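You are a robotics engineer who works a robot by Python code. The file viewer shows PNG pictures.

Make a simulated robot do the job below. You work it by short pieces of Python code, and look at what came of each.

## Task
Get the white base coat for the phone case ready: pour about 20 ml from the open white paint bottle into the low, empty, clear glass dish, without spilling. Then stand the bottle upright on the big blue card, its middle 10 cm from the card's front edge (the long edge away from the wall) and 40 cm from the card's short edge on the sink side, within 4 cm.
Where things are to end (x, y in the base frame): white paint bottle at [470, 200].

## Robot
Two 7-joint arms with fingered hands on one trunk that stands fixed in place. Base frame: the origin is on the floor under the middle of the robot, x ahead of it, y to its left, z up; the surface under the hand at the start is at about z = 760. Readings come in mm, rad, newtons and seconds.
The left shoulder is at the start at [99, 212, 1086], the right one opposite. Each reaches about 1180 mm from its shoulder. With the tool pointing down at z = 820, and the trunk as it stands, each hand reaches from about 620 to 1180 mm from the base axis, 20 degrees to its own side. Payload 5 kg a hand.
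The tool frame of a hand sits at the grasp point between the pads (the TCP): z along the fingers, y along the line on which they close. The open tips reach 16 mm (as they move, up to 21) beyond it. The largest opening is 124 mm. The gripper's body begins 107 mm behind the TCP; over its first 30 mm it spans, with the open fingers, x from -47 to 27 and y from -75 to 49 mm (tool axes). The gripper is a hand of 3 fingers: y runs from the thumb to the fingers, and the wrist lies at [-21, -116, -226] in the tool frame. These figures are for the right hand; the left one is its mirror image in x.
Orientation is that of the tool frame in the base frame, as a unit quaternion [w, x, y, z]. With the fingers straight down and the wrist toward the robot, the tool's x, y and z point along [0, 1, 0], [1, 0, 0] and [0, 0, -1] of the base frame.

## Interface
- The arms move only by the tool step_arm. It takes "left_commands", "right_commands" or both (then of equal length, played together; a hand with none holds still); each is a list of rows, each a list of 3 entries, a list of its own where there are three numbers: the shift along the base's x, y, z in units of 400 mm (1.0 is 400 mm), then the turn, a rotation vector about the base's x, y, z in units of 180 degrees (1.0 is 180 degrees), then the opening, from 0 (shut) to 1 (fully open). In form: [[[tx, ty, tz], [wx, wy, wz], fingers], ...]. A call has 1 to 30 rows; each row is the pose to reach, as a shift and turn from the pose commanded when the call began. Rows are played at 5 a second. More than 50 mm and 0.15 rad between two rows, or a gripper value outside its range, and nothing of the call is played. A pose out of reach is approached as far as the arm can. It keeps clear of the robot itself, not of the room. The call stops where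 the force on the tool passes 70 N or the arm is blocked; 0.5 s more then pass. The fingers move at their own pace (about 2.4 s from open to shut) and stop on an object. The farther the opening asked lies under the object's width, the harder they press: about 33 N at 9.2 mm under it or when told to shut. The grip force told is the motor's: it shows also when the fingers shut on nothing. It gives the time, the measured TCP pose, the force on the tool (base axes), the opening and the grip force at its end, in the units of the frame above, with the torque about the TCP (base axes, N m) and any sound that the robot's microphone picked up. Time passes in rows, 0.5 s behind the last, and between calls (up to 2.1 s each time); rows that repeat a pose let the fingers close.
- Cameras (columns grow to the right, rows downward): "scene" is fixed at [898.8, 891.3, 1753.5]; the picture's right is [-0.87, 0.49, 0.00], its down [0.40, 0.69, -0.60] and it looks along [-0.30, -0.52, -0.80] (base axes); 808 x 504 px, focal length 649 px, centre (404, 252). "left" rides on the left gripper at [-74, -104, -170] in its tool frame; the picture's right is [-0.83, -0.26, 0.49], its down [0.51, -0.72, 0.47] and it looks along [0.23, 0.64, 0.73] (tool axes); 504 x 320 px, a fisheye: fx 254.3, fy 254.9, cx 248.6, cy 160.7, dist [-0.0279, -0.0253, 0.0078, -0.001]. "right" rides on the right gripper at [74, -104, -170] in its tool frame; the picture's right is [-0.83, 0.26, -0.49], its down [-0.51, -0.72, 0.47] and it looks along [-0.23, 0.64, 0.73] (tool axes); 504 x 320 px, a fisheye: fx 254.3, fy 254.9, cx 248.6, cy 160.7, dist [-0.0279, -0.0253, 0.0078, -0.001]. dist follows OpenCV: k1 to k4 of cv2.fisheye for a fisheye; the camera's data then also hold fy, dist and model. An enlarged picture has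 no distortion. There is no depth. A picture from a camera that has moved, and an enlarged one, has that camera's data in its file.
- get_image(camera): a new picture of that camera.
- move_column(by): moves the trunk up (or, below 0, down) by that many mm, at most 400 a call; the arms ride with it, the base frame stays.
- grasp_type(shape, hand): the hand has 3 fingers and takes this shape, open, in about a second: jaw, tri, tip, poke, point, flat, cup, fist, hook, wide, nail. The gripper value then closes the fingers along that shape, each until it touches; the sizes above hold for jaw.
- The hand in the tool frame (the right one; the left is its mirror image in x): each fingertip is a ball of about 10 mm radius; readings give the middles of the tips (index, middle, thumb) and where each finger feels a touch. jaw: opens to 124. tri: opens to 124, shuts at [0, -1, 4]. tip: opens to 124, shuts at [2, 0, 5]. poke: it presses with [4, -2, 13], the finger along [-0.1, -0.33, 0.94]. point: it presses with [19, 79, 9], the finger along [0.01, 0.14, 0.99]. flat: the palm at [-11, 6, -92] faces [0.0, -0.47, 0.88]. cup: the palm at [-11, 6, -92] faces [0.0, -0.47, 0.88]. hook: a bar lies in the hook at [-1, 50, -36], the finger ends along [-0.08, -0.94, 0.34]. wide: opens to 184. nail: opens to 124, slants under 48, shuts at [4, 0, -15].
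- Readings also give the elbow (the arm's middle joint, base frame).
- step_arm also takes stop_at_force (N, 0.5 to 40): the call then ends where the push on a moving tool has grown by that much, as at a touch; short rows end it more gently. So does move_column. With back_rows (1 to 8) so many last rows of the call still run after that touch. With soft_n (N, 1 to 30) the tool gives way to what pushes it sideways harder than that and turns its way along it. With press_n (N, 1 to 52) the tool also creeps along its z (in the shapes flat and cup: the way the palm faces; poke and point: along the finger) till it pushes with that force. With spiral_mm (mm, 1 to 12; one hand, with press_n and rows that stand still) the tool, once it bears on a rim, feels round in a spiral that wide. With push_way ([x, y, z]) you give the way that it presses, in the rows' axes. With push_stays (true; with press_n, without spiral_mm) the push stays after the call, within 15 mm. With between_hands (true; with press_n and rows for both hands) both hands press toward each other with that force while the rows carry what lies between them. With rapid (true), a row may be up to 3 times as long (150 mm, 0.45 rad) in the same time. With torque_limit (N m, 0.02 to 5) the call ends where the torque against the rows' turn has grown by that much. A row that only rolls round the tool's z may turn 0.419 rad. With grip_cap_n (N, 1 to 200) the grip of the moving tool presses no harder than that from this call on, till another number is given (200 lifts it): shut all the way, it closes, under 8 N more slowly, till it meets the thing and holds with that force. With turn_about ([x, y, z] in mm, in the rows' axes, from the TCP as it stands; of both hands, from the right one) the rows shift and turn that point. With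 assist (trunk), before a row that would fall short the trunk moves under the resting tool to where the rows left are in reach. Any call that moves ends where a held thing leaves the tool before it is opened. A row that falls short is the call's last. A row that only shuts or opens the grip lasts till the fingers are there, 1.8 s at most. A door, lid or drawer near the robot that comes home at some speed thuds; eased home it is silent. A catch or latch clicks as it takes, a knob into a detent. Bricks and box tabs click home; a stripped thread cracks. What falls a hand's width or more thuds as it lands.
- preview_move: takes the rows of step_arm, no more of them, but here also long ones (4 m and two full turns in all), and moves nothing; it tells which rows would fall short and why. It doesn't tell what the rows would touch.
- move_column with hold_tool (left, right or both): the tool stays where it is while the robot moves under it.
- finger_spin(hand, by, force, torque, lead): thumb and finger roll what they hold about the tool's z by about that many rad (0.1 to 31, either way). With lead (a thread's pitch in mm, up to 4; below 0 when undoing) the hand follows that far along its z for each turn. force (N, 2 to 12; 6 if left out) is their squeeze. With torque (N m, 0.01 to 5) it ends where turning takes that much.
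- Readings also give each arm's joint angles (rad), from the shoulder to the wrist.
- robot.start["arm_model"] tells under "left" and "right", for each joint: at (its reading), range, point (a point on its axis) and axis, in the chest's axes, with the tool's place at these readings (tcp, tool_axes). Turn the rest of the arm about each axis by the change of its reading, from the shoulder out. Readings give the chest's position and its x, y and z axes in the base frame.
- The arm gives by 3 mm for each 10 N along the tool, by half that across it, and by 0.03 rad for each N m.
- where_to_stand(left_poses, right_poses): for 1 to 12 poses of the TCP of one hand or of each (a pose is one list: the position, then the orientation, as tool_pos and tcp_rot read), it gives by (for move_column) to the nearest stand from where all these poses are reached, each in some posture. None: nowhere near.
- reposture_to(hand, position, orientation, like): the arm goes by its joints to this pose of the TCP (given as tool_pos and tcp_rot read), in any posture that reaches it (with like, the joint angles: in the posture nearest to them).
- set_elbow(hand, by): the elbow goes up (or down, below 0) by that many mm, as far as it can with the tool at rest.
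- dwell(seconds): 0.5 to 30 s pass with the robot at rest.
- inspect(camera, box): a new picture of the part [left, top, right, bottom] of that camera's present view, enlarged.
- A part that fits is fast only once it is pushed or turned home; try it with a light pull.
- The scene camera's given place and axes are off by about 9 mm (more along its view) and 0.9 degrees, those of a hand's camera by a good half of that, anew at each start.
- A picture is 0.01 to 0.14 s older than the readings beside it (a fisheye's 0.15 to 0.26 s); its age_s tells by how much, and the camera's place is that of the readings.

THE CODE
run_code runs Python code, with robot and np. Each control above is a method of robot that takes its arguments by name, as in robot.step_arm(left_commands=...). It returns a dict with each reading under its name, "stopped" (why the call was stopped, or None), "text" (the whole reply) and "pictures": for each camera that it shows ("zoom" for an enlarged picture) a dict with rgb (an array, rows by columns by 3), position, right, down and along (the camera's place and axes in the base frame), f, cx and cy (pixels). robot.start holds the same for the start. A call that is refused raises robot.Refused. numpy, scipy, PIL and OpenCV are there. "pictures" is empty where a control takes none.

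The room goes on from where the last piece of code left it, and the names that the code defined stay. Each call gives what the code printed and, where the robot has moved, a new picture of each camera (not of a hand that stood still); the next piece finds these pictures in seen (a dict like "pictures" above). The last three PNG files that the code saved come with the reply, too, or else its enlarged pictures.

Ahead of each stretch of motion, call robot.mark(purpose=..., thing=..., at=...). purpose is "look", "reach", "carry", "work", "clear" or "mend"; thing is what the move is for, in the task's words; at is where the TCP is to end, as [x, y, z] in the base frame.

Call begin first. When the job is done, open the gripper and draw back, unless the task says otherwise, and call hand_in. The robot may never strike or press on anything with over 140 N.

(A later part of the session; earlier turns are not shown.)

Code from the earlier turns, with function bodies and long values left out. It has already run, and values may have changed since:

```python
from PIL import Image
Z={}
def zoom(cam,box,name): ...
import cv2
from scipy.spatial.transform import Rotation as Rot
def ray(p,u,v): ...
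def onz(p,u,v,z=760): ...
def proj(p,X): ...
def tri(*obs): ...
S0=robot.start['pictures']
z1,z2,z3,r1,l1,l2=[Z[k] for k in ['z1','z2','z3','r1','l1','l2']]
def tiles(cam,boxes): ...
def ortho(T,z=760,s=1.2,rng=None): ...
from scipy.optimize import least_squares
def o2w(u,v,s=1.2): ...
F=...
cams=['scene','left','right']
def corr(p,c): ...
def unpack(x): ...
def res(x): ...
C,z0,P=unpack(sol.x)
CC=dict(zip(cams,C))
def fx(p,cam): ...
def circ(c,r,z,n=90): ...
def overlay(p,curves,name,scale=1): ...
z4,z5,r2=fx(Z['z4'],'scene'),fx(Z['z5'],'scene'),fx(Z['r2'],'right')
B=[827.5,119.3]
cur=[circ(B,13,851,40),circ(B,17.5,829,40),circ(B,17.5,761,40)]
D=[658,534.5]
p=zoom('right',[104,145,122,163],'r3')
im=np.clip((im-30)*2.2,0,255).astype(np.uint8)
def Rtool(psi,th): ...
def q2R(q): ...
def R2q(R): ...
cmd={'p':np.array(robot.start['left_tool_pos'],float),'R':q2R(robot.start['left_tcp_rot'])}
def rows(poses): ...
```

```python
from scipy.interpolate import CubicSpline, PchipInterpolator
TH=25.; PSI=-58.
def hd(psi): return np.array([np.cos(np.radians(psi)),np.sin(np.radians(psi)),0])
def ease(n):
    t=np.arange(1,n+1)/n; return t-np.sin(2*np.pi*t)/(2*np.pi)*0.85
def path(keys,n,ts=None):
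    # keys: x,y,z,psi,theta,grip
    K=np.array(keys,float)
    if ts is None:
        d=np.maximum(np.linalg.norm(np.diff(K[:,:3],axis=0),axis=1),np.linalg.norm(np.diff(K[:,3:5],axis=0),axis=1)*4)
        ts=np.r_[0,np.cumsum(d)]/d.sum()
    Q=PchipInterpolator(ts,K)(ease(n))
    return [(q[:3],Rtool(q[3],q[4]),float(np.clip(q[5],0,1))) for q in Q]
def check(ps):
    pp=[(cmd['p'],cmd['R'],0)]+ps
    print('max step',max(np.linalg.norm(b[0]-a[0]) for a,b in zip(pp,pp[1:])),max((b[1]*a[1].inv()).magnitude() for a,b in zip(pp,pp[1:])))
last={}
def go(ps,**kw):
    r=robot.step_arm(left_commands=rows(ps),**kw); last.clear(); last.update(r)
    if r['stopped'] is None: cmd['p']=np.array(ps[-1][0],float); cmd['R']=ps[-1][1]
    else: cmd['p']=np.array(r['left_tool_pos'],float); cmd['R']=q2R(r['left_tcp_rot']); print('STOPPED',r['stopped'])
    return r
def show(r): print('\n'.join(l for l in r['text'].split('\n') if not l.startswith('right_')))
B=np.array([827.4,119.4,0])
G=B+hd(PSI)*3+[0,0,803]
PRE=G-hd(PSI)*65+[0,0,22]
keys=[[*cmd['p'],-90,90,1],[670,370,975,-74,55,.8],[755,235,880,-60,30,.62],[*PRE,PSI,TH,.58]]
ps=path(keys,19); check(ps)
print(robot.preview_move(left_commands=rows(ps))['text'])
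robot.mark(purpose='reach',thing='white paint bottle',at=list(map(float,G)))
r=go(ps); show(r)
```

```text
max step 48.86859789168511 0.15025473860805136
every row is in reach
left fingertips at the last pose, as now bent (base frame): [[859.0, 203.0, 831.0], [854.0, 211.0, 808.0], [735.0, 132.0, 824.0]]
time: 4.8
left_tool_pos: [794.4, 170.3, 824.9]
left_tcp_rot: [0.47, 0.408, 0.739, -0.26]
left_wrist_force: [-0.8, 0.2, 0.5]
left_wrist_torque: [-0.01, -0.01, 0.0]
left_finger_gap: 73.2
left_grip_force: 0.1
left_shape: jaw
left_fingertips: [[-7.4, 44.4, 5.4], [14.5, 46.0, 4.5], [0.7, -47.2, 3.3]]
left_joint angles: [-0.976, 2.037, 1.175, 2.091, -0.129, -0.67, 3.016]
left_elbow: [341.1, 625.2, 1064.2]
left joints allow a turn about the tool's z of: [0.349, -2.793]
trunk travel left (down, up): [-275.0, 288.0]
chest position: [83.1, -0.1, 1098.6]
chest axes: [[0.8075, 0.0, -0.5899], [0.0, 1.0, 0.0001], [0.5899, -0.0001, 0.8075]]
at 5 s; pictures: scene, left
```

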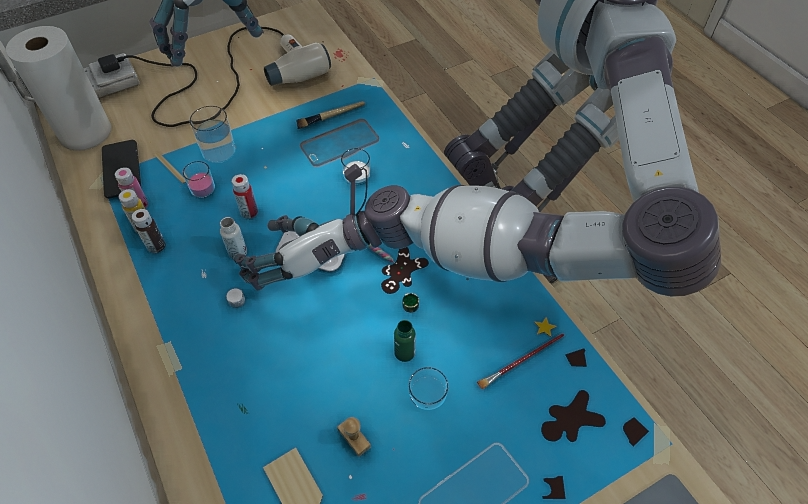

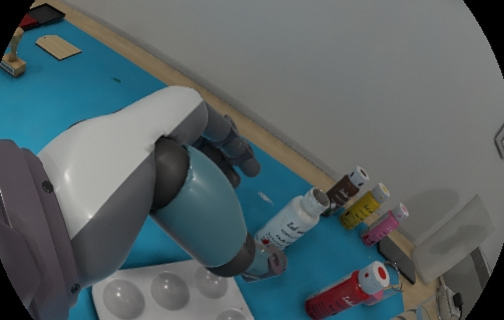

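```python
R0=q2R(robot.start['left_tcp_rot'])
cl_tool=np.r_[R0.inv().apply(CC['left'][:3]),R0.inv().apply(CC['left'][3:])]
def fxl(p,r=None):
    R=q2R((r or last)['left_tcp_rot']); return corr(p,np.r_[R.apply(cl_tool[:3]),R.apply(cl_tool[3:])])
def tips(r):
    return np.array(r['left_tool_pos'])+q2R(r['left_tcp_rot']).apply(np.array(r['left_fingertips']))
p=fxl(zoom('left',[200,130,360,290],'l3'))
cur=[circ(B,12,850.5,30),circ(B,17.5,829,30),circ(B,17.5,761,30),tips(last)]
overlay(p,cur,'l3',1.6)
p=fx(zoom('scene',[200,190,340,310],'z8'),'scene')
overlay(p,cur,'z8',1.4);
print(tips(last))
```

```text
l3 (504, 504, 3) {'position': array([640. , 219. , 964.3]), 'right': array([ 0.202, -0.815,  0.543]), 'down': array([-0.5  , -0.563, -0.658]), 'along': array([ 0.842, -0.139, -0.521]), 'f': 675.4, 'cx': 145.0, 'cy': 88.1, 'age_s': 0.222}
z8 (504, 808, 3) {'position': array([ 898.8,  891.3, 1753.5]), 'right': array([-0.869,  0.495,  0.   ]), 'down': array([ 0.395,  0.694, -0.601]), 'along': array([-0.297, -0.523, -0.799]), 'f': 2727.6, 'cx': 966.8, 'cy': 260.4, 'age_s': 0.109}
[[836.261 187.145 829.282]
 [832.23  196.533 809.824]
 [755.877 142.891 822.904]]
at 5 s; pictures: l3.png, z8.png
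```

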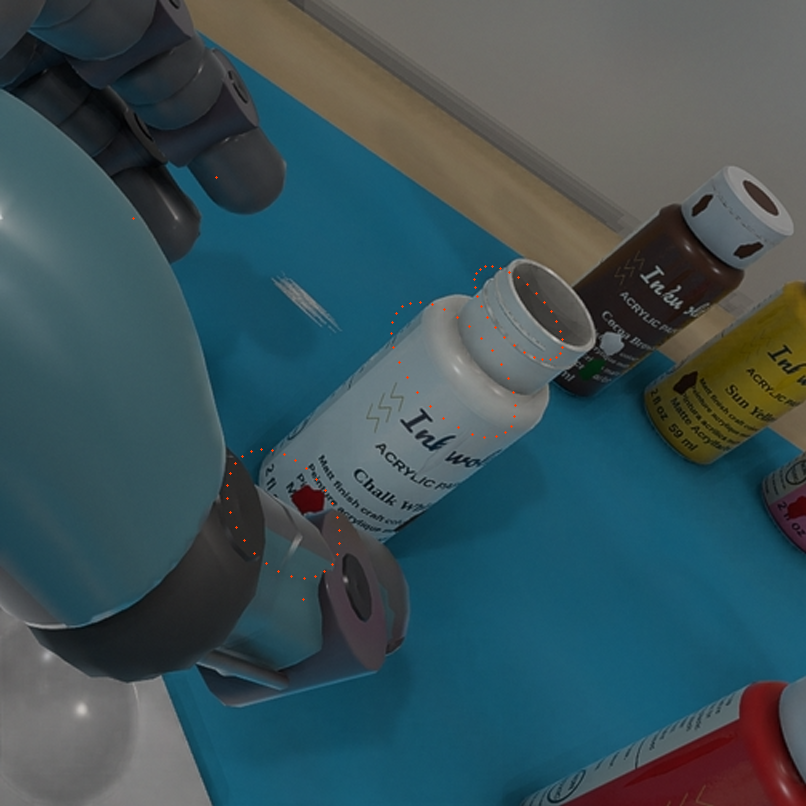

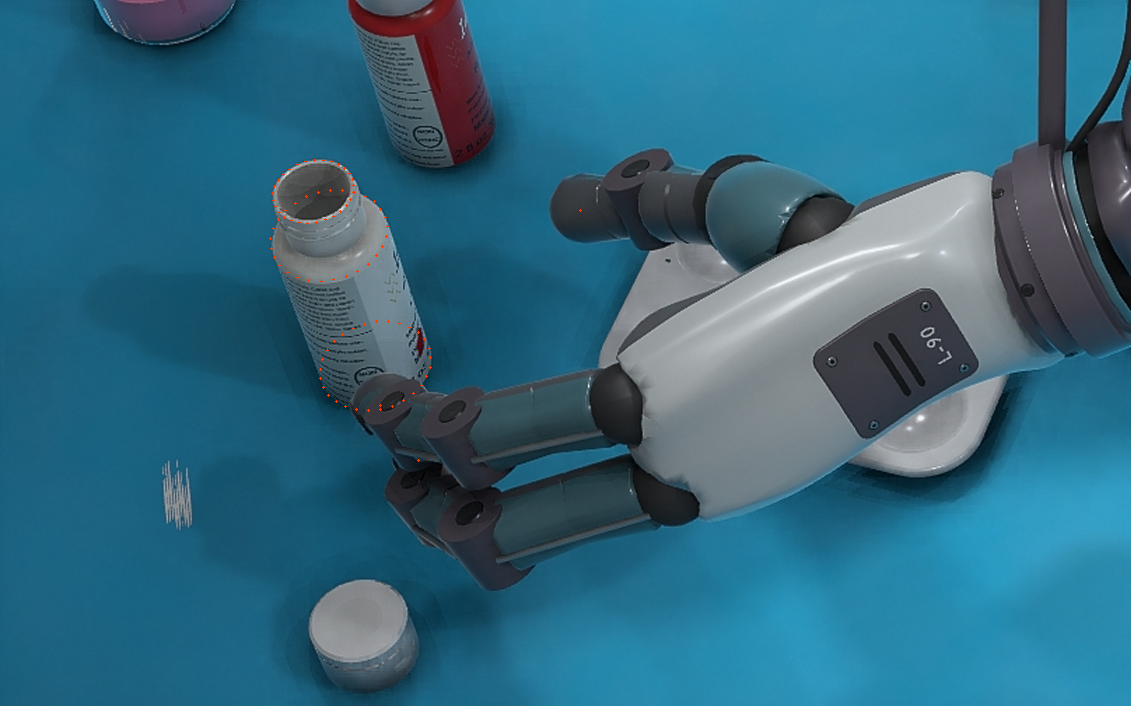

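```python
print(cl_tool[:3],np.degrees(cl_tool[3:]))
PREr=dict(last)
pa=zoom('left',[60,20,170,110],'l4'); pb=zoom('left',[180,260,260,320],'l5'); pc=zoom('left',[320,150,420,300],'l6')
```

```text
[ 0.268 -0.328 -0.85 ] [-0.218  0.756 -0.32 ]
l4 (504, 504, 3) {'position': array([640. , 219. , 964.3]), 'right': array([ 0.202, -0.815,  0.543]), 'down': array([-0.5  , -0.563, -0.658]), 'along': array([ 0.842, -0.139, -0.521]), 'f': 604.4, 'cx': 700.5, 'cy': 576.0, 'age_s': 0.222}
l5 (504, 504, 3) {'position': array([640. , 219. , 964.3]), 'right': array([ 0.202, -0.815,  0.543]), 'down': array([-0.5  , -0.563, -0.658]), 'along': array([ 0.842, -0.139, -0.521]), 'f': 1318.2, 'cx': 433.9, 'cy': -523.8, 'age_s': 0.222}
l6 (504, 504, 3) {'position': array([640. , 219. , 964.3]), 'right': array([ 0.202, -0.815,  0.543]), 'down': array([-0.5  , -0.563, -0.658]), 'along': array([ 0.842, -0.139, -0.521]), 'f': 597.0, 'cx': -126.4, 'cy': 30.2, 'age_s': 0.222}
at 5 s; pictures: l4.png, l5.png, l6.png
```

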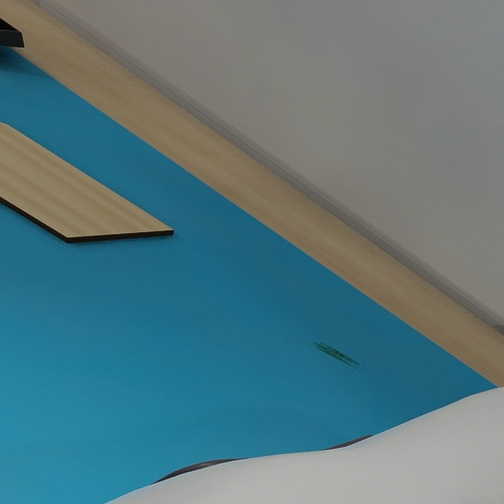

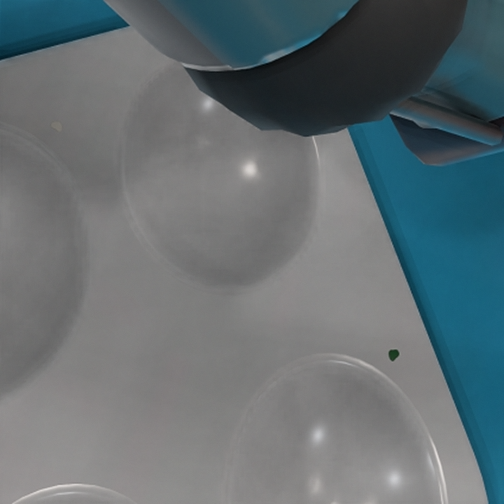

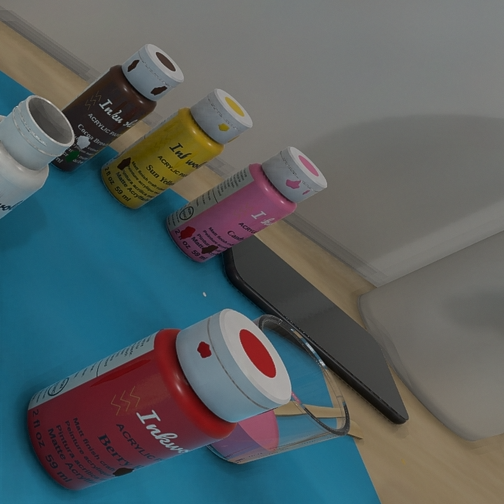

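```python
F2=F+[((911.5,425.5),(883,388),(857,396),None)]
R1=q2R(PREr['left_tcp_rot'])
views=[(S0['scene']['position'],0,Rot.identity()),(S0['left']['position'],1,R0),(S0['right']['position'],2,Rot.identity()),(Z['l3']['position'],1,R1)]
obs=[]
for i,f in enumerate(F2):
    for j in range(3):
        if f[j] is not None:
            d=o2w(*f[j])-S0[cams[j]]['position']; obs.append((i,j,d/np.linalg.norm(d),0.6))
for i,n,u,v in [(0,'l4',336,354),(1,'l3',306/1.6,304/1.6),(6,'l6',204.5,294),(15,'l6',166,61),(16,'l6',235.5,106),(17,'l6',310,165),(18,'l6',257.5,353),(19,'l3',552/1.6,303/1.6),(23,'l5',393.5,354.5)]:
    obs.append((i,3,ray(Z[n],u,v)[1],0.6))
T1=tips(PREr)
fixed=[(T1[0],3,ray(Z['l3'],247/1.6,174/1.6)[1],1.5),(T1[2],0,ray(Z['z8'],583/1.4,208/1.4)[1],1.5)]
def res2(x):
    C,z0,P=unpack(x); r=[]
    def one(X,j,d,s):
        o,k,R=views[j]; dd=Rot.from_rotvec(R.apply(C[k,3:])).apply(d); return list(np.cross(dd,X-o-R.apply(C[k,:3]))/s)
    for i,j,d,s in obs: r+=one(P[i],j,d,s)
    for X,j,d,s in fixed: r+=one(X,j,d,s)
    for i,f in enumerate(F2):
        if f[3] is not None: r.append((P[i,2]-z0-f[3])/0.4)
    r+=list(C[0,:3]/6)+list(C[0,3:]/0.010)
    for j in (1,2): r+=list(C[j,:3]/3)+list(C[j,3:]/0.0055)
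    r.append((z0-760)/4)
    return np.array(r)
sol2=least_squares(res2,np.r_[np.zeros(18),760,np.ravel(P),[730,130,770]])
C2,z02,P2=unpack(sol2.x)
print(C2[:,:3],np.degrees(C2[:,3:]),z02,sol2.cost); print(P2[[15,18,19,20,21]])
print(np.round(sol2.fun[3*(len(obs)-9):3*(len(obs)+2)].reshape(-1,3),1))
```

```text
[[ 7.707  5.312  5.357]
 [ 4.567  0.259 -5.542]
 [-0.444 -0.575  5.623]] [[ 1.1   -0.726  0.199]
 [-0.322  0.788 -0.032]
 [ 0.101 -0.394 -0.715]] 760.7378066596303 29.803854979854375
[[959.183  28.566 856.23 ]
 [774.755  37.034 856.035]
 [830.194 118.714 852.797]
 [659.116 457.153 854.048]
 [661.568 538.376 790.408]]
[[-0.1  0.7  0.6]
 [ 0.8 -0.3  1.2]
 [-0.2  0.2 -0.5]
 [ 0.1  0.2 -0. ]
 [ 0.2  0.1  0.1]
 [ 0.5  0.3  0.5]
 [-0.6 -0.3 -0.1]
 [-0.2 -0.4  0. ]
 [-0.4  0.  -0.2]
 [ 0.2  1.5 -0.1]
 [ 0.9  0.4 -0.5]]
at 5 s; pictures: none, as the robot has not moved
```

```python
CC['scene']=C2[0]; CC['right']=C2[2]; cl_tool=C2[1]; z0=z02
B=np.array([829.8,118.8,0]); G=B+hd(PSI)*3+[0,0,804.5]
robot.mark(purpose='reach',thing='white paint bottle',at=list(map(float,G)))
ps=path([[*cmd['p'],PSI,TH,.58],[*G,PSI,TH,.5]],6)
ps+=[(G,Rtool(PSI,TH),g) for g in (.42,.34,.26,.18,.1,0.1)]
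check(ps)
r=go(ps,grip_cap_n=14); show(r); GR=dict(r)
p=fxl(zoom('left',[200,130,360,290],'l7'))
cur=[circ(B,12,852.5,30),circ(B,17.5,831,30),circ(B,17.5,762,30),tips(last)]
overlay(p,cur,'l7',1.6)
p=fx(zoom('scene',[200,190,340,310],'z9'),'scene')
overlay(p,cur,'z9',1.4);
```

```text
max step 19.832890266316223 0.0
time: 9.2
left_tool_pos: [832.8, 118.5, 804.8]
left_tcp_rot: [0.47, 0.408, 0.739, -0.26]
left_wrist_force: [0.3, 0.4, 0.3]
left_mean force: [-0.08, -0.05, 0.04]
left_wrist_torque: [0.03, 0.02, -0.02]
left_finger_gap: 30.3
left_grip_force: 14.0
left_shape: jaw
left_fingertips: [[-8.9, 21.7, 3.7], [15.3, 26.2, 3.9], [0.4, -23.3, 3.3]]
left_touch: [[-7.0, 15.9, 0.1], [15.1, 17.5, 5.3], [0.1, -14.8, 2.7]]
left_joint angles: [-1.065, 2.183, 1.253, 1.988, -0.115, -0.721, 3.009]
left_elbow: [398.4, 583.3, 1039.5]
left joints allow a turn about the tool's z of: [0.349, -2.793]
trunk travel left (down, up): [-275.0, 288.0]
chest position: [81.4, -0.2, 1099.6]
chest axes: [[0.8086, 0.0, -0.5884], [0.0, 1.0, 0.0], [0.5884, 0.0, 0.8086]]
l7 (504, 504, 3) {'position': array([679.4, 164.9, 944. ]), 'right': array([ 0.203, -0.815,  0.543]), 'down': array([-0.498, -0.563, -0.66 ]), 'along': array([ 0.843, -0.137, -0.52 ]), 'f': 675.4, 'cx': 145.0, 'cy': 88.1, 'age_s': 0.227}
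z9 (504, 808, 3) {'position': array([ 898.8,  891.3, 1753.5]), 'right': array([-0.869,  0.495,  0.   ]), 'down': array([ 0.395,  0.694, -0.601]), 'along': array([-0.297, -0.523, -0.799]), 'f': 2727.6, 'cx': 966.8, 'cy': 260.4, 'age_s': 0.114}
at 9 s; pictures: scene, left, l7.png, z9.png
```

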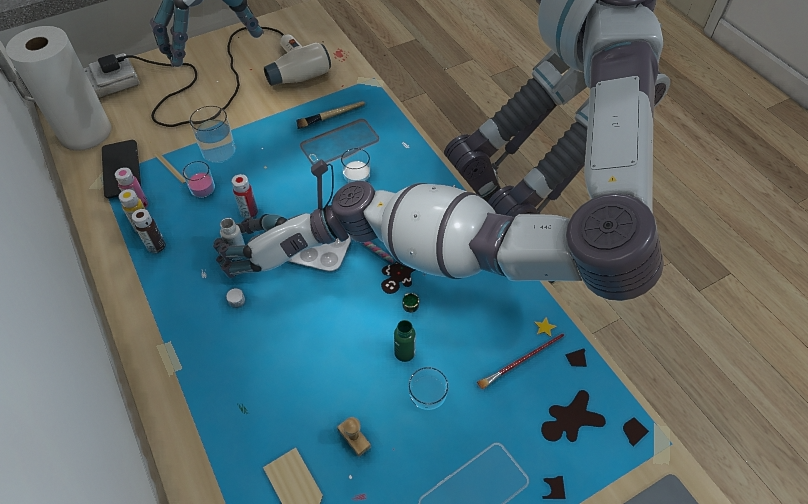

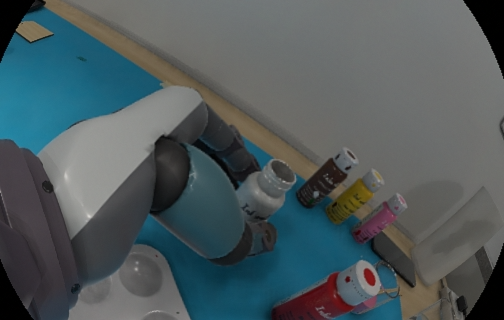

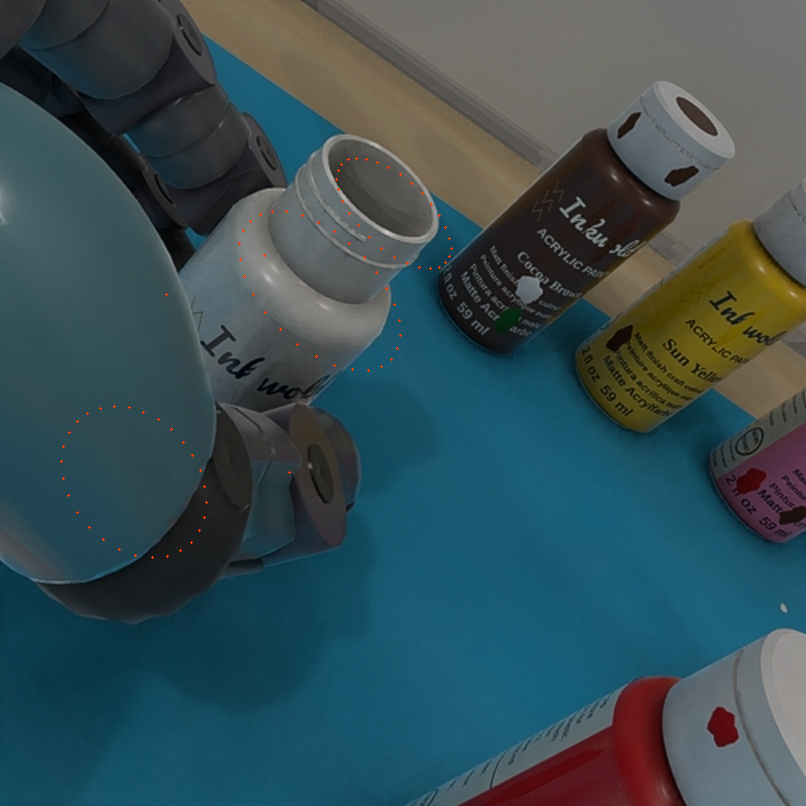

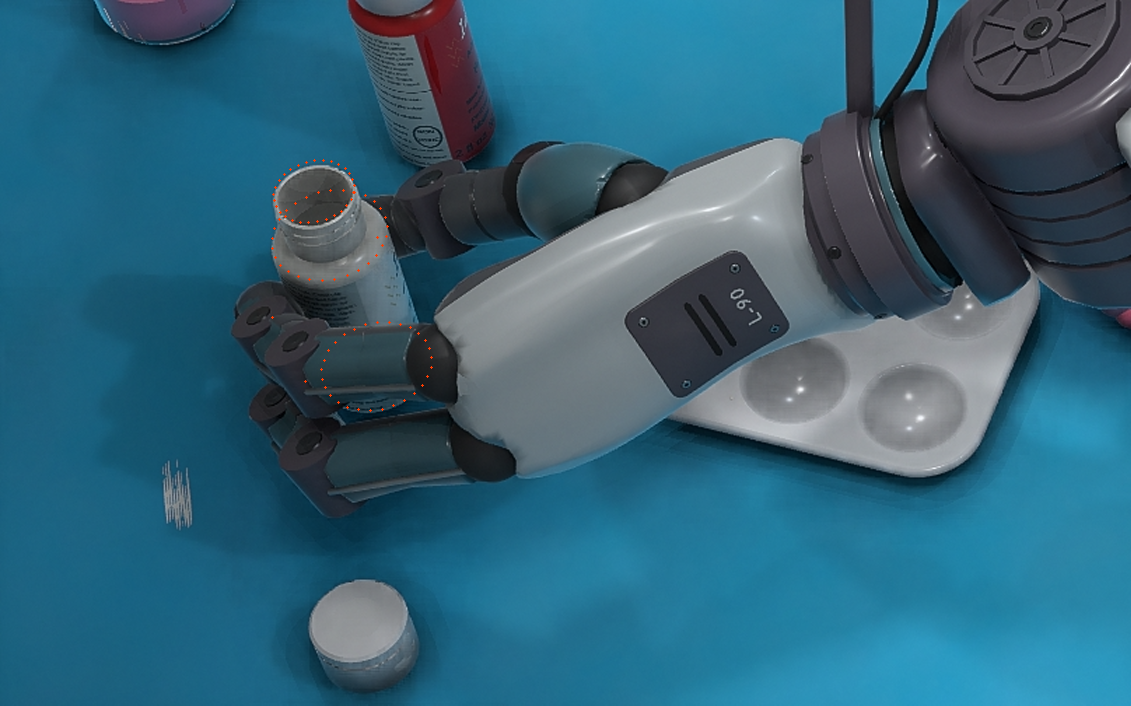

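```python
pl=fxl(Z['l7']); psn=fx(Z['z9'],'scene')
M,e=tri((pl,381/1.6,188/1.6),(psn,316.5/1.4,196/1.4)); print(M,e)
Rg=q2R(GR['left_tcp_rot']); Pg=np.array(GR['left_tool_pos'])
Mt=Rg.inv().apply(M-Pg); print('mouth in tool',Mt)
ax=M-np.array([B[0],B[1],z0]); ax/=np.linalg.norm(ax); print(ax,np.degrees(np.arccos(ax[2])))
At=Rg.inv().apply(ax); print(At)
# dish fit from the two first views
z5=fx(Z['z5'],'scene'); l1c=fxl(Z['l1'],robot.start)
Dc,e=tri((z5,411,239),(l1c,147.5,300)); print(Dc,e)
D=Dc[:2]
a=overlay(z5,[circ(D,31.5,Dc[2],50),circ(D,29,Dc[2],50),circ(D,29,z0,50),circ(D,26.5,z0+3,50)],'c',1.5)
p=zoom('scene',[335,140,380,190],'z10')
```

```text
[829.839 123.161 854.783] [0.06825254053194281, 0.06825254053196722]
mouth in tool [-42.937  -0.063 -26.176]
[0.    0.046 0.999] 2.6552517312604675
[-0.888  0.024 -0.458]
[661.275 538.695 788.456] [0.06794536176786628, 0.06794536176799135]
z10 (504, 808, 3) {'position': array([ 898.8,  891.3, 1753.5]), 'right': array([-0.869,  0.495,  0.   ]), 'down': array([ 0.395,  0.694, -0.601]), 'along': array([-0.297, -0.523, -0.799]), 'f': 6546.4, 'cx': 872.7, 'cy': 1129.0, 'age_s': 0.114}
at 9 s; pictures: c.png, z10.png
```

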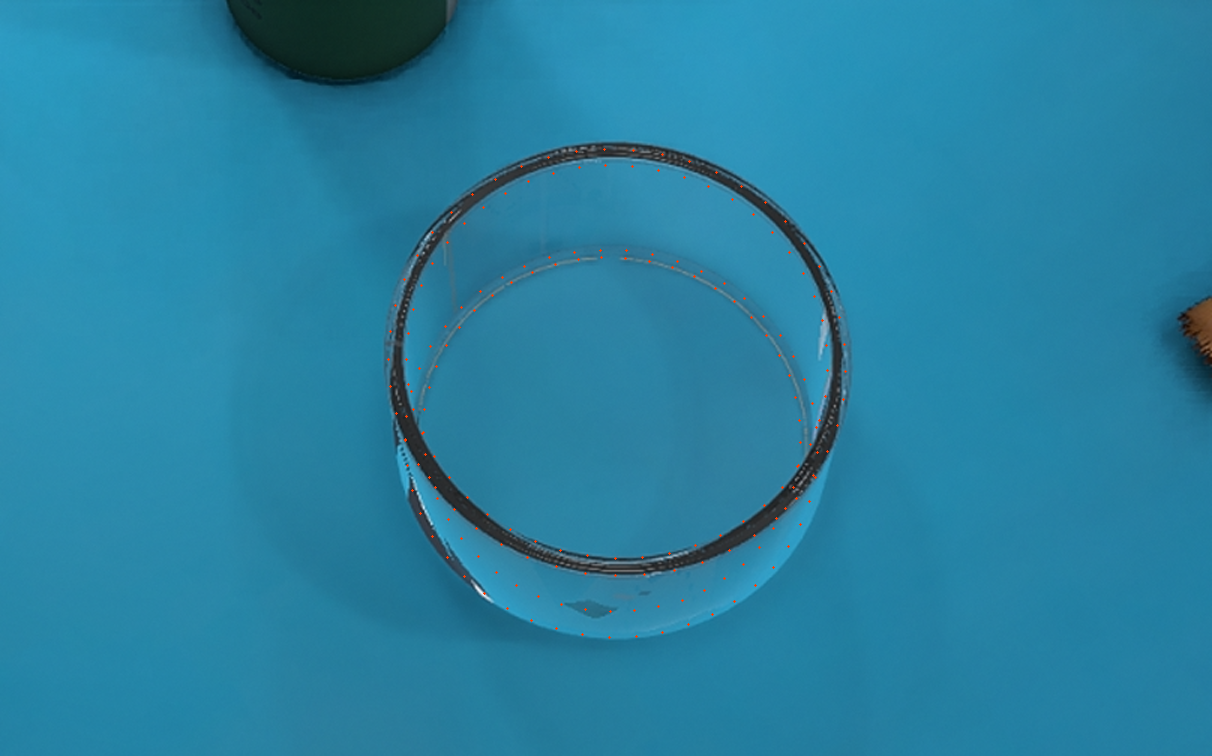

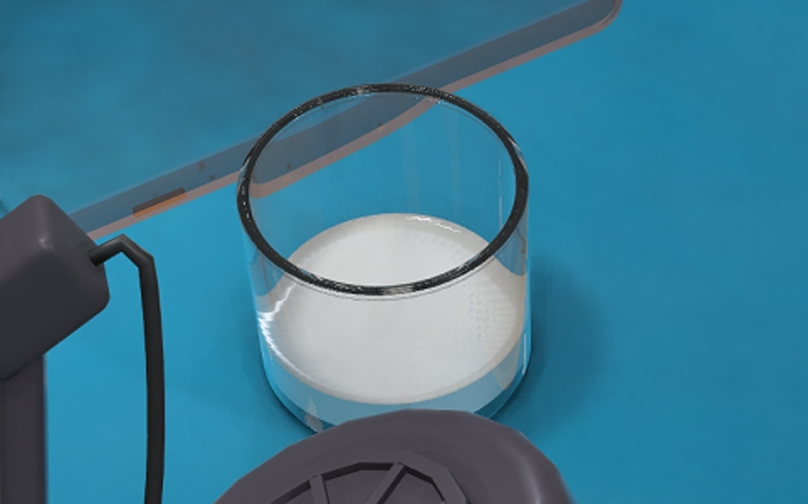

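```python
def Rup(psi):
    R=Rtool(psi,TH); a=R.apply(At); v=np.cross(a,[0,0,1.]); return Rot.from_rotvec(v/np.linalg.norm(v)*np.arccos(a[2]))*R
def Rb(psi,phi):
    h=hd(psi); return Rot.from_rotvec(np.cross([0,0,1.],h)*np.radians(phi))*Rup(psi)
fw_t=Rup(-90).inv().apply(hd(-90)); Lt=Mt+fw_t*11.5
def pose_lip(lip,phi,psi=-90):
    R=Rb(psi,phi); return np.array(lip)-R.apply(Lt),R
def lipz(phi): return float(np.interp(phi,[45,50,55,62,70,75,85,100],[846,840,834,825,815,811,807,806]))
LX,LY=661.3,542
def pour_pose(phi): return (*pose_lip([LX,LY,lipz(phi)],phi),0.1)
for ph in (50,62,70,80,90):
    p,R,_=pour_pose(ph); a=R.apply(At); bot=p+R.apply(Mt)-a*92
    print(ph,p,'bottom low',bot[2]-17.5*np.sin(np.radians(ph)),'tips',(p+R.apply(np.array(GR['left_fingertips']))).round().tolist())
def bpath(keys,n,ts=None,g=0.1):
    K=np.array(keys,float)
    if ts is None:
        d=np.maximum(np.linalg.norm(np.diff(K[:,:3],axis=0),axis=1),np.linalg.norm(np.diff(K[:,3:5],axis=0),axis=1)*4)
        ts=np.r_[0,np.cumsum(d)]/d.sum()
    Q=PchipInterpolator(ts,K)(ease(n))
    return [(q[:3],Rb(q[3],q[4]),g) for q in Q]
p50=pour_pose(50)[0]
keys=[[*cmd['p'],PSI,0],[cmd['p'][0]-3,cmd['p'][1]+6,860,PSI,0],[790,240,935,-64,0],[705,470,950,-82,8],[668,570,905,-90,30],[*p50,-90,50]]
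ps=bpath(keys,30)
# blend out the small in-hand lean over the first rows
dR=cmd['R']*Rb(PSI,0).inv()
ps=[(p,Rot.from_rotvec(dR.as_rotvec()*np.clip(1-(i-2)/6,0,1))*R,g) for i,(p,R,g) in enumerate(ps)]
check(ps)
gb=np.array([659,457])
for p,R,g in ps[8:]:
    bot=p+R.apply(Mt-At*92); print(p.round(),bot.round(),round(np.linalg.norm(bot[:2]-gb)))
print(robot.preview_move(left_commands=rows(ps))['text'])
print(robot.preview_move(left_commands=rows(ps[1::2]+[pour_pose(a) for a in (60,70,80,90,100)]))['text'])
```

```text
50 [662.578 585.51  813.844] bottom low 776.2672732501244 tips [[684.0, 576.0, 813.0], [689.0, 599.0, 807.0], [639.0, 586.0, 810.0]]
62 [662.578 589.998 808.462] bottom low 776.5109306665443 tips [[684.0, 581.0, 805.0], [689.0, 605.0, 805.0], [639.0, 591.0, 805.0]]
70 [662.578 591.832 805.303] bottom low 777.8959910893227 tips [[684.0, 583.0, 801.0], [689.0, 607.0, 804.0], [639.0, 593.0, 802.0]]
80 [662.578 592.759 808.103] bottom low 787.115521136569 tips [[684.0, 585.0, 802.0], [689.0, 608.0, 809.0], [639.0, 595.0, 805.0]]
90 [662.578 592.144 814.598] bottom low 800.6666666666664 tips [[684.0, 585.0, 807.0], [689.0, 607.0, 818.0], [639.0, 595.0, 812.0]]
max step 41.476124284631176 0.12817631622220033
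[818. 154. 899.] [815. 156. 857.] 339
[809. 182. 915.] [806. 184. 874.] 310
[798. 215. 929.] [796. 218. 887.] 276
[787. 248. 936.] [785. 251. 894.] 242
[775. 282. 940.] [772. 285. 898.] 206
[762. 319. 944.] [759. 323. 902.] 167
[747. 358. 946.] [744. 362. 905.] 127
[733. 397. 948.] [730. 402. 907.] 89
[718. 434. 950.] [716. 441. 908.] 59
[705. 469. 950.] [703. 478. 909.] 49
[692. 504. 945.] [690. 516. 904.] 67
[680. 538. 932.] [678. 555. 893.] 99
[671. 561. 916.] [670. 583. 880.] 126
[667. 572. 901.] [666. 596. 867.] 140
[666. 577. 885.] [664. 604. 853.] 148
[664. 581. 868.] [663. 610. 838.] 153
[663. 583. 852.] [662. 614. 824.] 157
[663. 584. 840.] [662. 617. 813.] 160
[663. 585. 830.] [661. 618. 804.] 161
[663. 585. 823.] [661. 619. 798.] 162
[663. 585. 818.] [661. 620. 793.] 163
[663. 586. 814.] [661. 620. 790.] 163
every row is in reach
left fingertips at the last pose, as now bent (base frame): [[685.0, 575.0, 812.0], [690.0, 600.0, 807.0], [640.0, 585.0, 810.0]]
every row is in reach
left fingertips at the last pose, as now bent (base frame): [[685.0, 585.0, 814.0], [690.0, 604.0, 829.0], [640.0, 592.0, 820.0]]
at 9 s; pictures: scene
```

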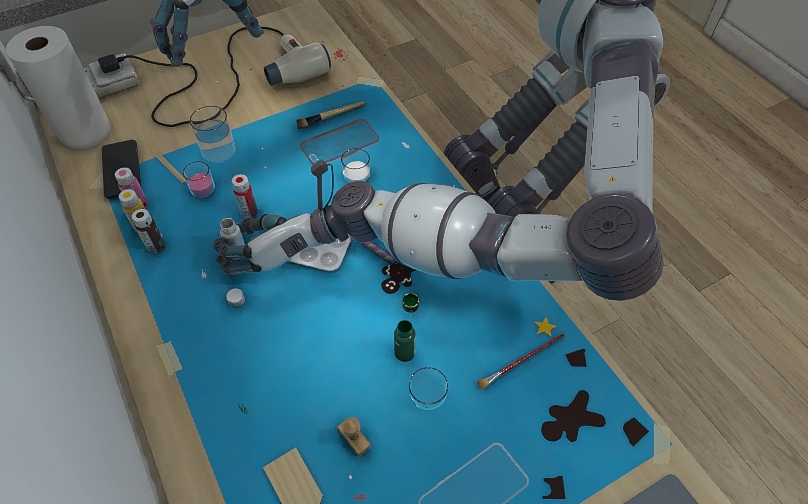

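```python
robot.mark(purpose='carry',thing='white paint bottle',at=list(map(float,p50)))
r=go(ps); show(r)
p=fxl(zoom('left',[220,120,380,280],'l8'))
def bottle_curves(r):
    R=q2R(r['left_tcp_rot']); P=np.array(r['left_tool_pos']); a=R.apply(At); m=P+R.apply(Mt)
    u=np.cross(a,[1,0,0]); u/=np.linalg.norm(u); v=np.cross(a,u); t=np.linspace(0,2*np.pi,30)[:,None]
    return [m-a*d+rad*(np.cos(t)*u+np.sin(t)*v) for d,rad in ((0,12),(22,17.5),(90,17.5))]
cur=bottle_curves(r)+[circ(D,31.5,Dc[2],50)]
overlay(p,cur,'l8',1.6)
p=fx(zoom('scene',[380,340,500,440],'z11'),'scene')
overlay(p,cur,'z11',1.4);
```

```text
time: 16.1
left_tool_pos: [662.8, 584.7, 813.0]
left_tcp_rot: [0.085, 0.711, 0.694, -0.075]
left_wrist_force: [-0.1, 0.0, -1.4]
left_wrist_torque: [0.0, -0.01, 0.02]
left_finger_gap: 29.4
left_grip_force: 14.0
left_shape: jaw
left_fingertips: [[-7.8, 21.2, 3.9], [15.0, 26.2, 5.3], [0.4, -23.3, 3.3]]
left_touch: [[-5.4, 14.6, 1.0], [14.5, 18.8, 5.4], [-0.2, -15.4, 2.6]]
left_joint angles: [-0.246, 1.489, 0.799, 1.784, 1.635, -0.817, 0.148]
left_elbow: [104.1, 690.8, 1059.1]
left joints allow a turn about the tool's z of: [2.967, -2.967]
trunk travel left (down, up): [-275.0, 288.0]
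chest position: [81.9, 0.5, 1098.6]
chest axes: [[0.8073, 0.0, -0.5902], [0.0, 1.0, 0.0], [0.5902, 0.0, 0.8073]]
l8 (504, 504, 3) {'position': array([556.7, 552.2, 995.1]), 'right': array([-0.276, -0.914, -0.298]), 'down': array([-0.702,  0.403, -0.587]), 'along': array([ 0.657,  0.047, -0.753]), 'f': 661.4, 'cx': 81.5, 'cy': 120.0, 'age_s': 0.237}
z11 (504, 808, 3) {'position': array([ 898.8,  891.3, 1753.5]), 'right': array([-0.869,  0.495,  0.   ]), 'down': array([ 0.395,  0.694, -0.601]), 'along': array([-0.297, -0.523, -0.799]), 'f': 3273.2, 'cx': 222.6, 'cy': -443.5, 'age_s': 0.124}
at 16 s; pictures: scene, left, l8.png, z11.png
```

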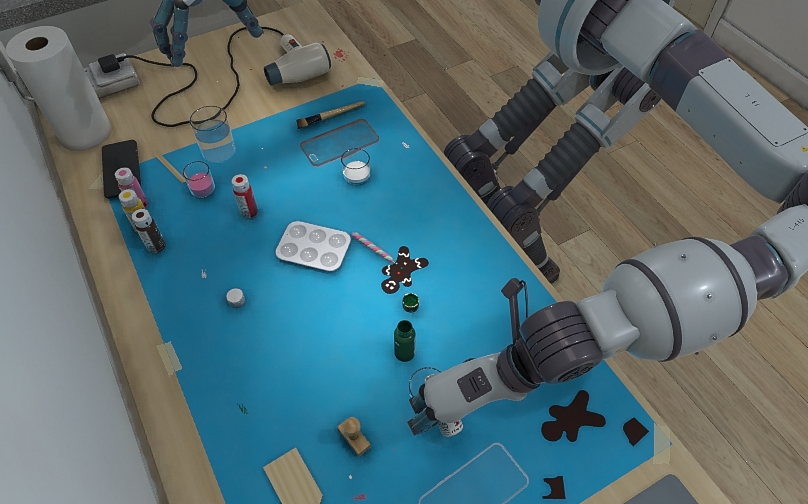

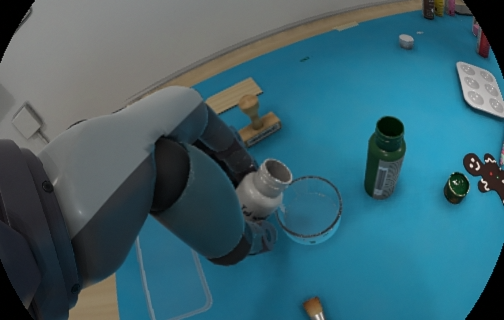

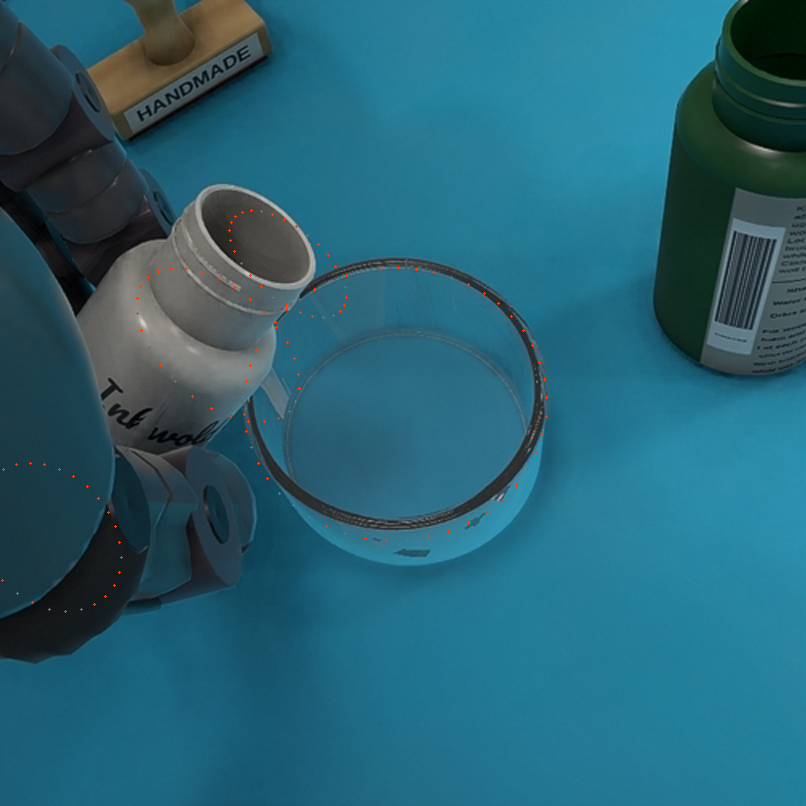

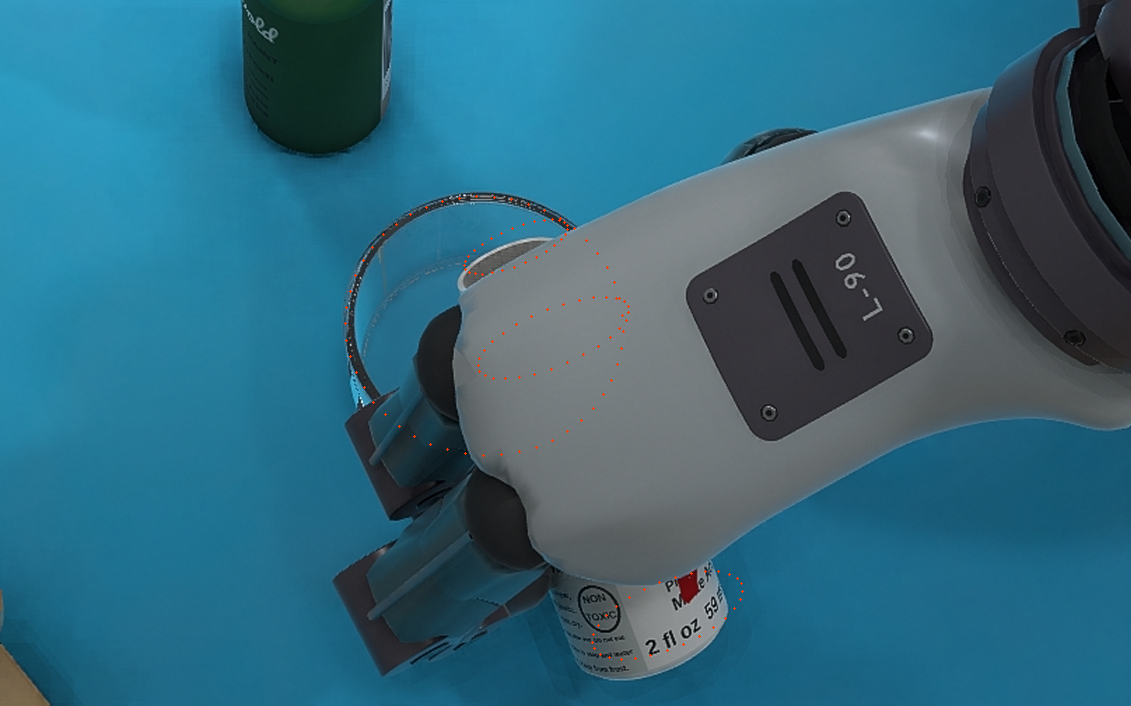

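```python
P50=dict(last)
for nm,rr in (('l3',PREr),('l7',GR),('l8',P50)):
    R=q2R(rr['left_tcp_rot']); p=Z[nm]
    print(nm,R.inv().apply(p['position']-np.array(rr['left_tool_pos'])),R.inv().apply(p['along']),R.inv().apply(p['right']))
    q=fxl(p,rr); uv=proj(q,np.array(rr['left_tool_pos'])+R.apply(Mt))[0]; print(uv*1.6,(uv-[q['cx'],q['cy']])/q['f'])
print(Mt,At)
pa=fxl(zoom('left',[230,145,310,225],'l9'))
pb=fx(zoom('scene',[405,360,485,440],'z12'),'scene')
```

```text
l3 [ -73.916 -104.879 -170.822] [0.232 0.64  0.733] [-0.83  -0.263  0.492]
[391.469 190.312] [0.148 0.046]
l7 [ -74.785 -105.257 -168.491] [0.231 0.642 0.731] [-0.829 -0.263  0.493]
[381.38  187.965] [0.138 0.043]
l8 [ -75.267 -102.281 -171.311] [0.231 0.643 0.73 ] [-0.83  -0.261  0.492]
[287.847 261.359] [0.149 0.066]
[-42.937  -0.063 -26.176] [-0.888  0.024 -0.458]
l9 (504, 504, 3) {'position': array([556.7, 552.2, 995.1]), 'right': array([-0.276, -0.914, -0.298]), 'down': array([-0.702,  0.403, -0.587]), 'along': array([ 0.657,  0.047, -0.753]), 'f': 1535.7, 'cx': 115.4, 'cy': 97.1, 'age_s': 0.237}
z12 (504, 808, 3) {'position': array([ 898.8,  891.3, 1753.5]), 'right': array([-0.869,  0.495,  0.   ]), 'down': array([ 0.395,  0.694, -0.601]), 'along': array([-0.297, -0.523, -0.799]), 'f': 4091.5, 'cx': 145.7, 'cy': -680.4, 'age_s': 0.124}
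at 16 s; pictures: l9.png, z12.png
```

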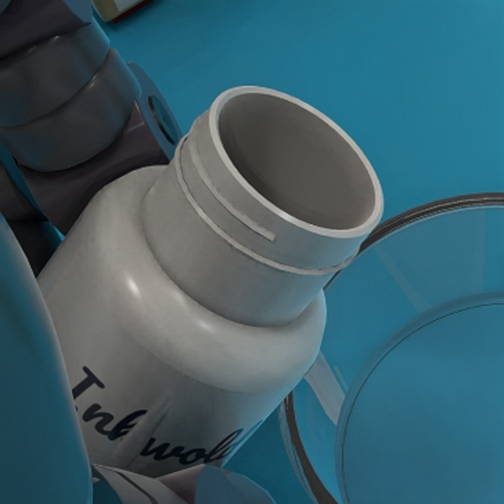

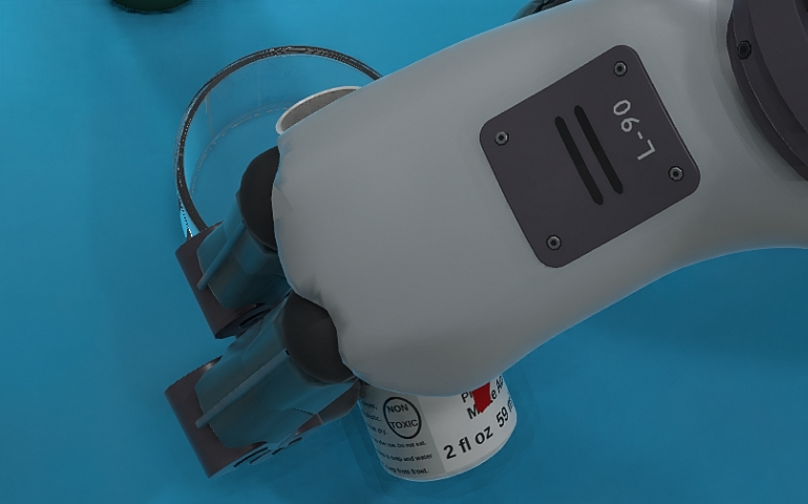

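```python
CAMT=np.array([-74.,-104,-170])
def fxl2(p,P=None,R=None):
    P=cmd['p'] if P is None else P; R=cmd['R'] if R is None else R
    q=dict(p); q['position']=P+R.apply(CAMT); return corr(q,np.r_[R.apply(cl_tool[:3]),R.apply(cl_tool[3:])])
pa=fxl2(Z['l9']); pb=fx(Z['z12'],'scene')
def circ3(c,a,rad,n=720):
    u=np.cross(a,[1,0,0.01]); u/=np.linalg.norm(u); v=np.cross(a,u); t=np.linspace(0,2*np.pi,n)[:,None]; return c+rad*(np.cos(t)*u+np.sin(t)*v)
def dcirc(p,uv,c,a,rad):
    o,d=ray(p,*uv); X=o+d*((c-o)@a)/(d@a); n=(X-c)/np.linalg.norm(X-c)
    t=np.cross(a,n); m=np.cross(d,t); m/=np.linalg.norm(m); 
    return (np.linalg.norm(X-c)-rad)*abs(n@m)
def dline(p,uv,c,a,rad):
    o,d=ray(p,*uv); n=np.cross(d,a); return abs((c-o)@n)/np.linalg.norm(n)-rad
m1=[(210,112),(222,93),(250,86),(290,94),(330,117),(362,150),(380,185),(383,205),(372,227),(345,234),(305,228),(265,207),(232,173),(213,138)]
m2=[(276,126),(283,112),(300,100),(325,90),(345,86)]
b2=[(380,466),(395,477),(420,481),(450,475),(480,462),(505,442)]
def rb(x):
    c=x[:3]; a=np.array([x[3],-np.sin(x[4]),np.cos(x[4])]); a/=np.linalg.norm(a)
    r=[dcirc(pa,uv,c,a,x[5])*3 for uv in m1]+[dcirc(pb,uv,c,a,x[5]) for uv in m2]+[dcirc(pb,uv,c-a*90,a,17.2) for uv in b2]
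    r+=[dline(pa,uv,c,a,17.5)*2 for uv in [(40,280),(70,225),(290,390),(255,425)]]+[dline(pb,uv,c,a,17.5) for uv in [(360,400),(370,440),(508,385)]]
    r.append((x[5]-12)*3)
    return r
m0=cmd['p']+cmd['R'].apply(Mt); print(m0)
s=least_squares(rb,[*m0,0,np.radians(50),12]); print(s.x,np.degrees(s.x[4]),np.round(s.fun,1))
c=s.x[:3]; a=np.array([s.x[3],-np.sin(s.x[4]),np.cos(s.x[4])]); a/=np.linalg.norm(a)
Mt2=cmd['R'].inv().apply(c-cmd['p']); At2=cmd['R'].inv().apply(a); print(Mt2,At2)
cur=[circ3(c,a,12,40),circ3(c-a*22,a,17.5,40),circ3(c-a*90,a,17.5,40),circ(D,31.5,Dc[2],50)]
overlay(pa,cur,'l9',1.6); overlay(pb,cur,'z12',1.4); overlay(fxl2(Z['l8']),cur,'l8',1.6);
```

```text
[661.3   549.392 848.81 ]
[665.949 552.271 850.067  -0.008   0.83   12.108] 47.572257812559506 [-0.1 -0.3 -0.2  0.6  1.   0.6  0.2  0.1 -0.2 -0.8  0.2  0.8  0.3 -0.1 -1.1 -0.3 -0.1 -0.1 -0.1  0.7  0.4  0.8  0.9  0.9  0.7 -1.2  0.5  0.1 -0.6 -1.   0.3
  0.9  0.3]
[-40.304   4.549 -27.986] [-0.868  0.016 -0.496]
at 16 s; pictures: l9.png, z12.png, l8.png
```

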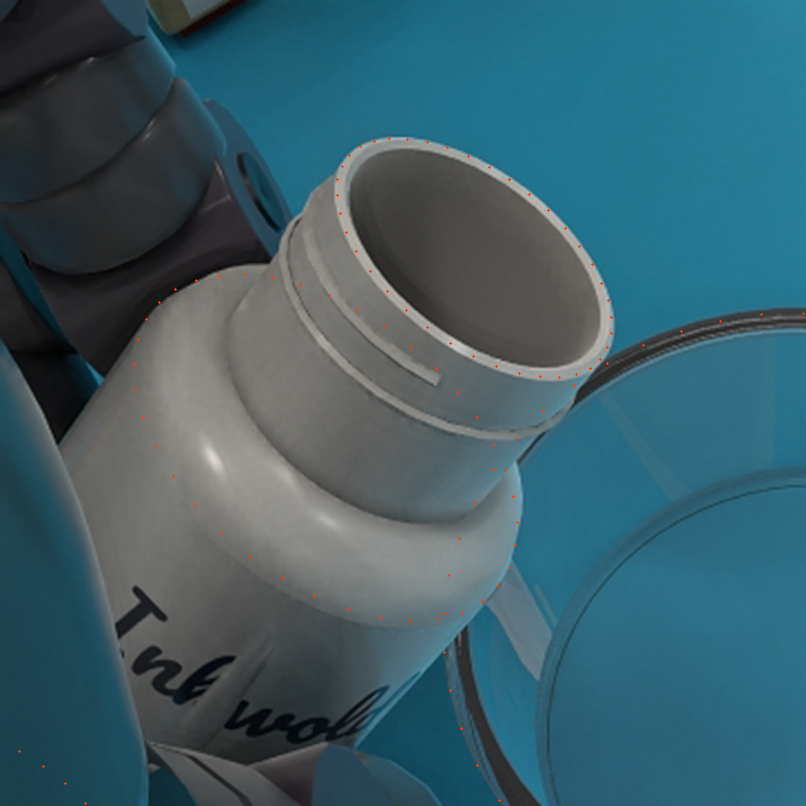

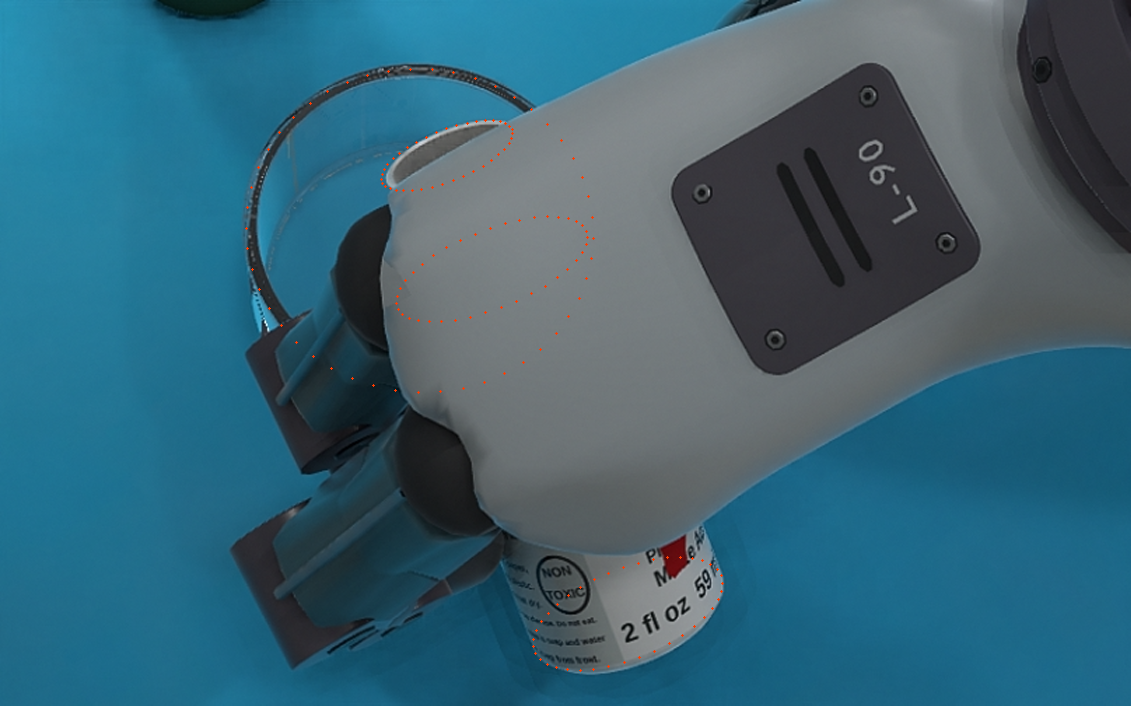

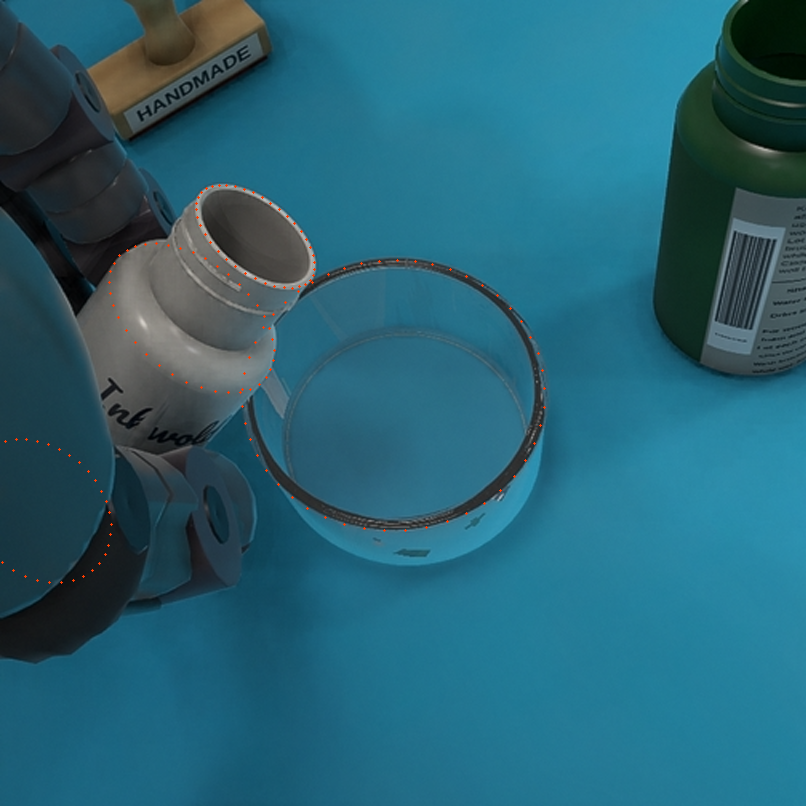

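```python
Mt,At=Mt2,At2
fw_t=Rup(-90).inv().apply(hd(-90)); Lt=Mt+fw_t*11.5
pe=fxl2(zoom('left',[272,168,352,248],'e0'))
Image.fromarray(cv2.resize(pe['rgb'],None,fx=2,fy=2,interpolation=cv2.INTER_CUBIC)).save('e0.png')
```

```text
e0 (504, 504, 3) {'position': array([556.7, 552.2, 995.1]), 'right': array([-0.276, -0.914, -0.298]), 'down': array([-0.702,  0.403, -0.587]), 'along': array([ 0.657,  0.047, -0.753]), 'f': 1389.1, 'cx': -128.8, 'cy': -34.4, 'age_s': 0.237}
at 16 s; pictures: e0.png
```

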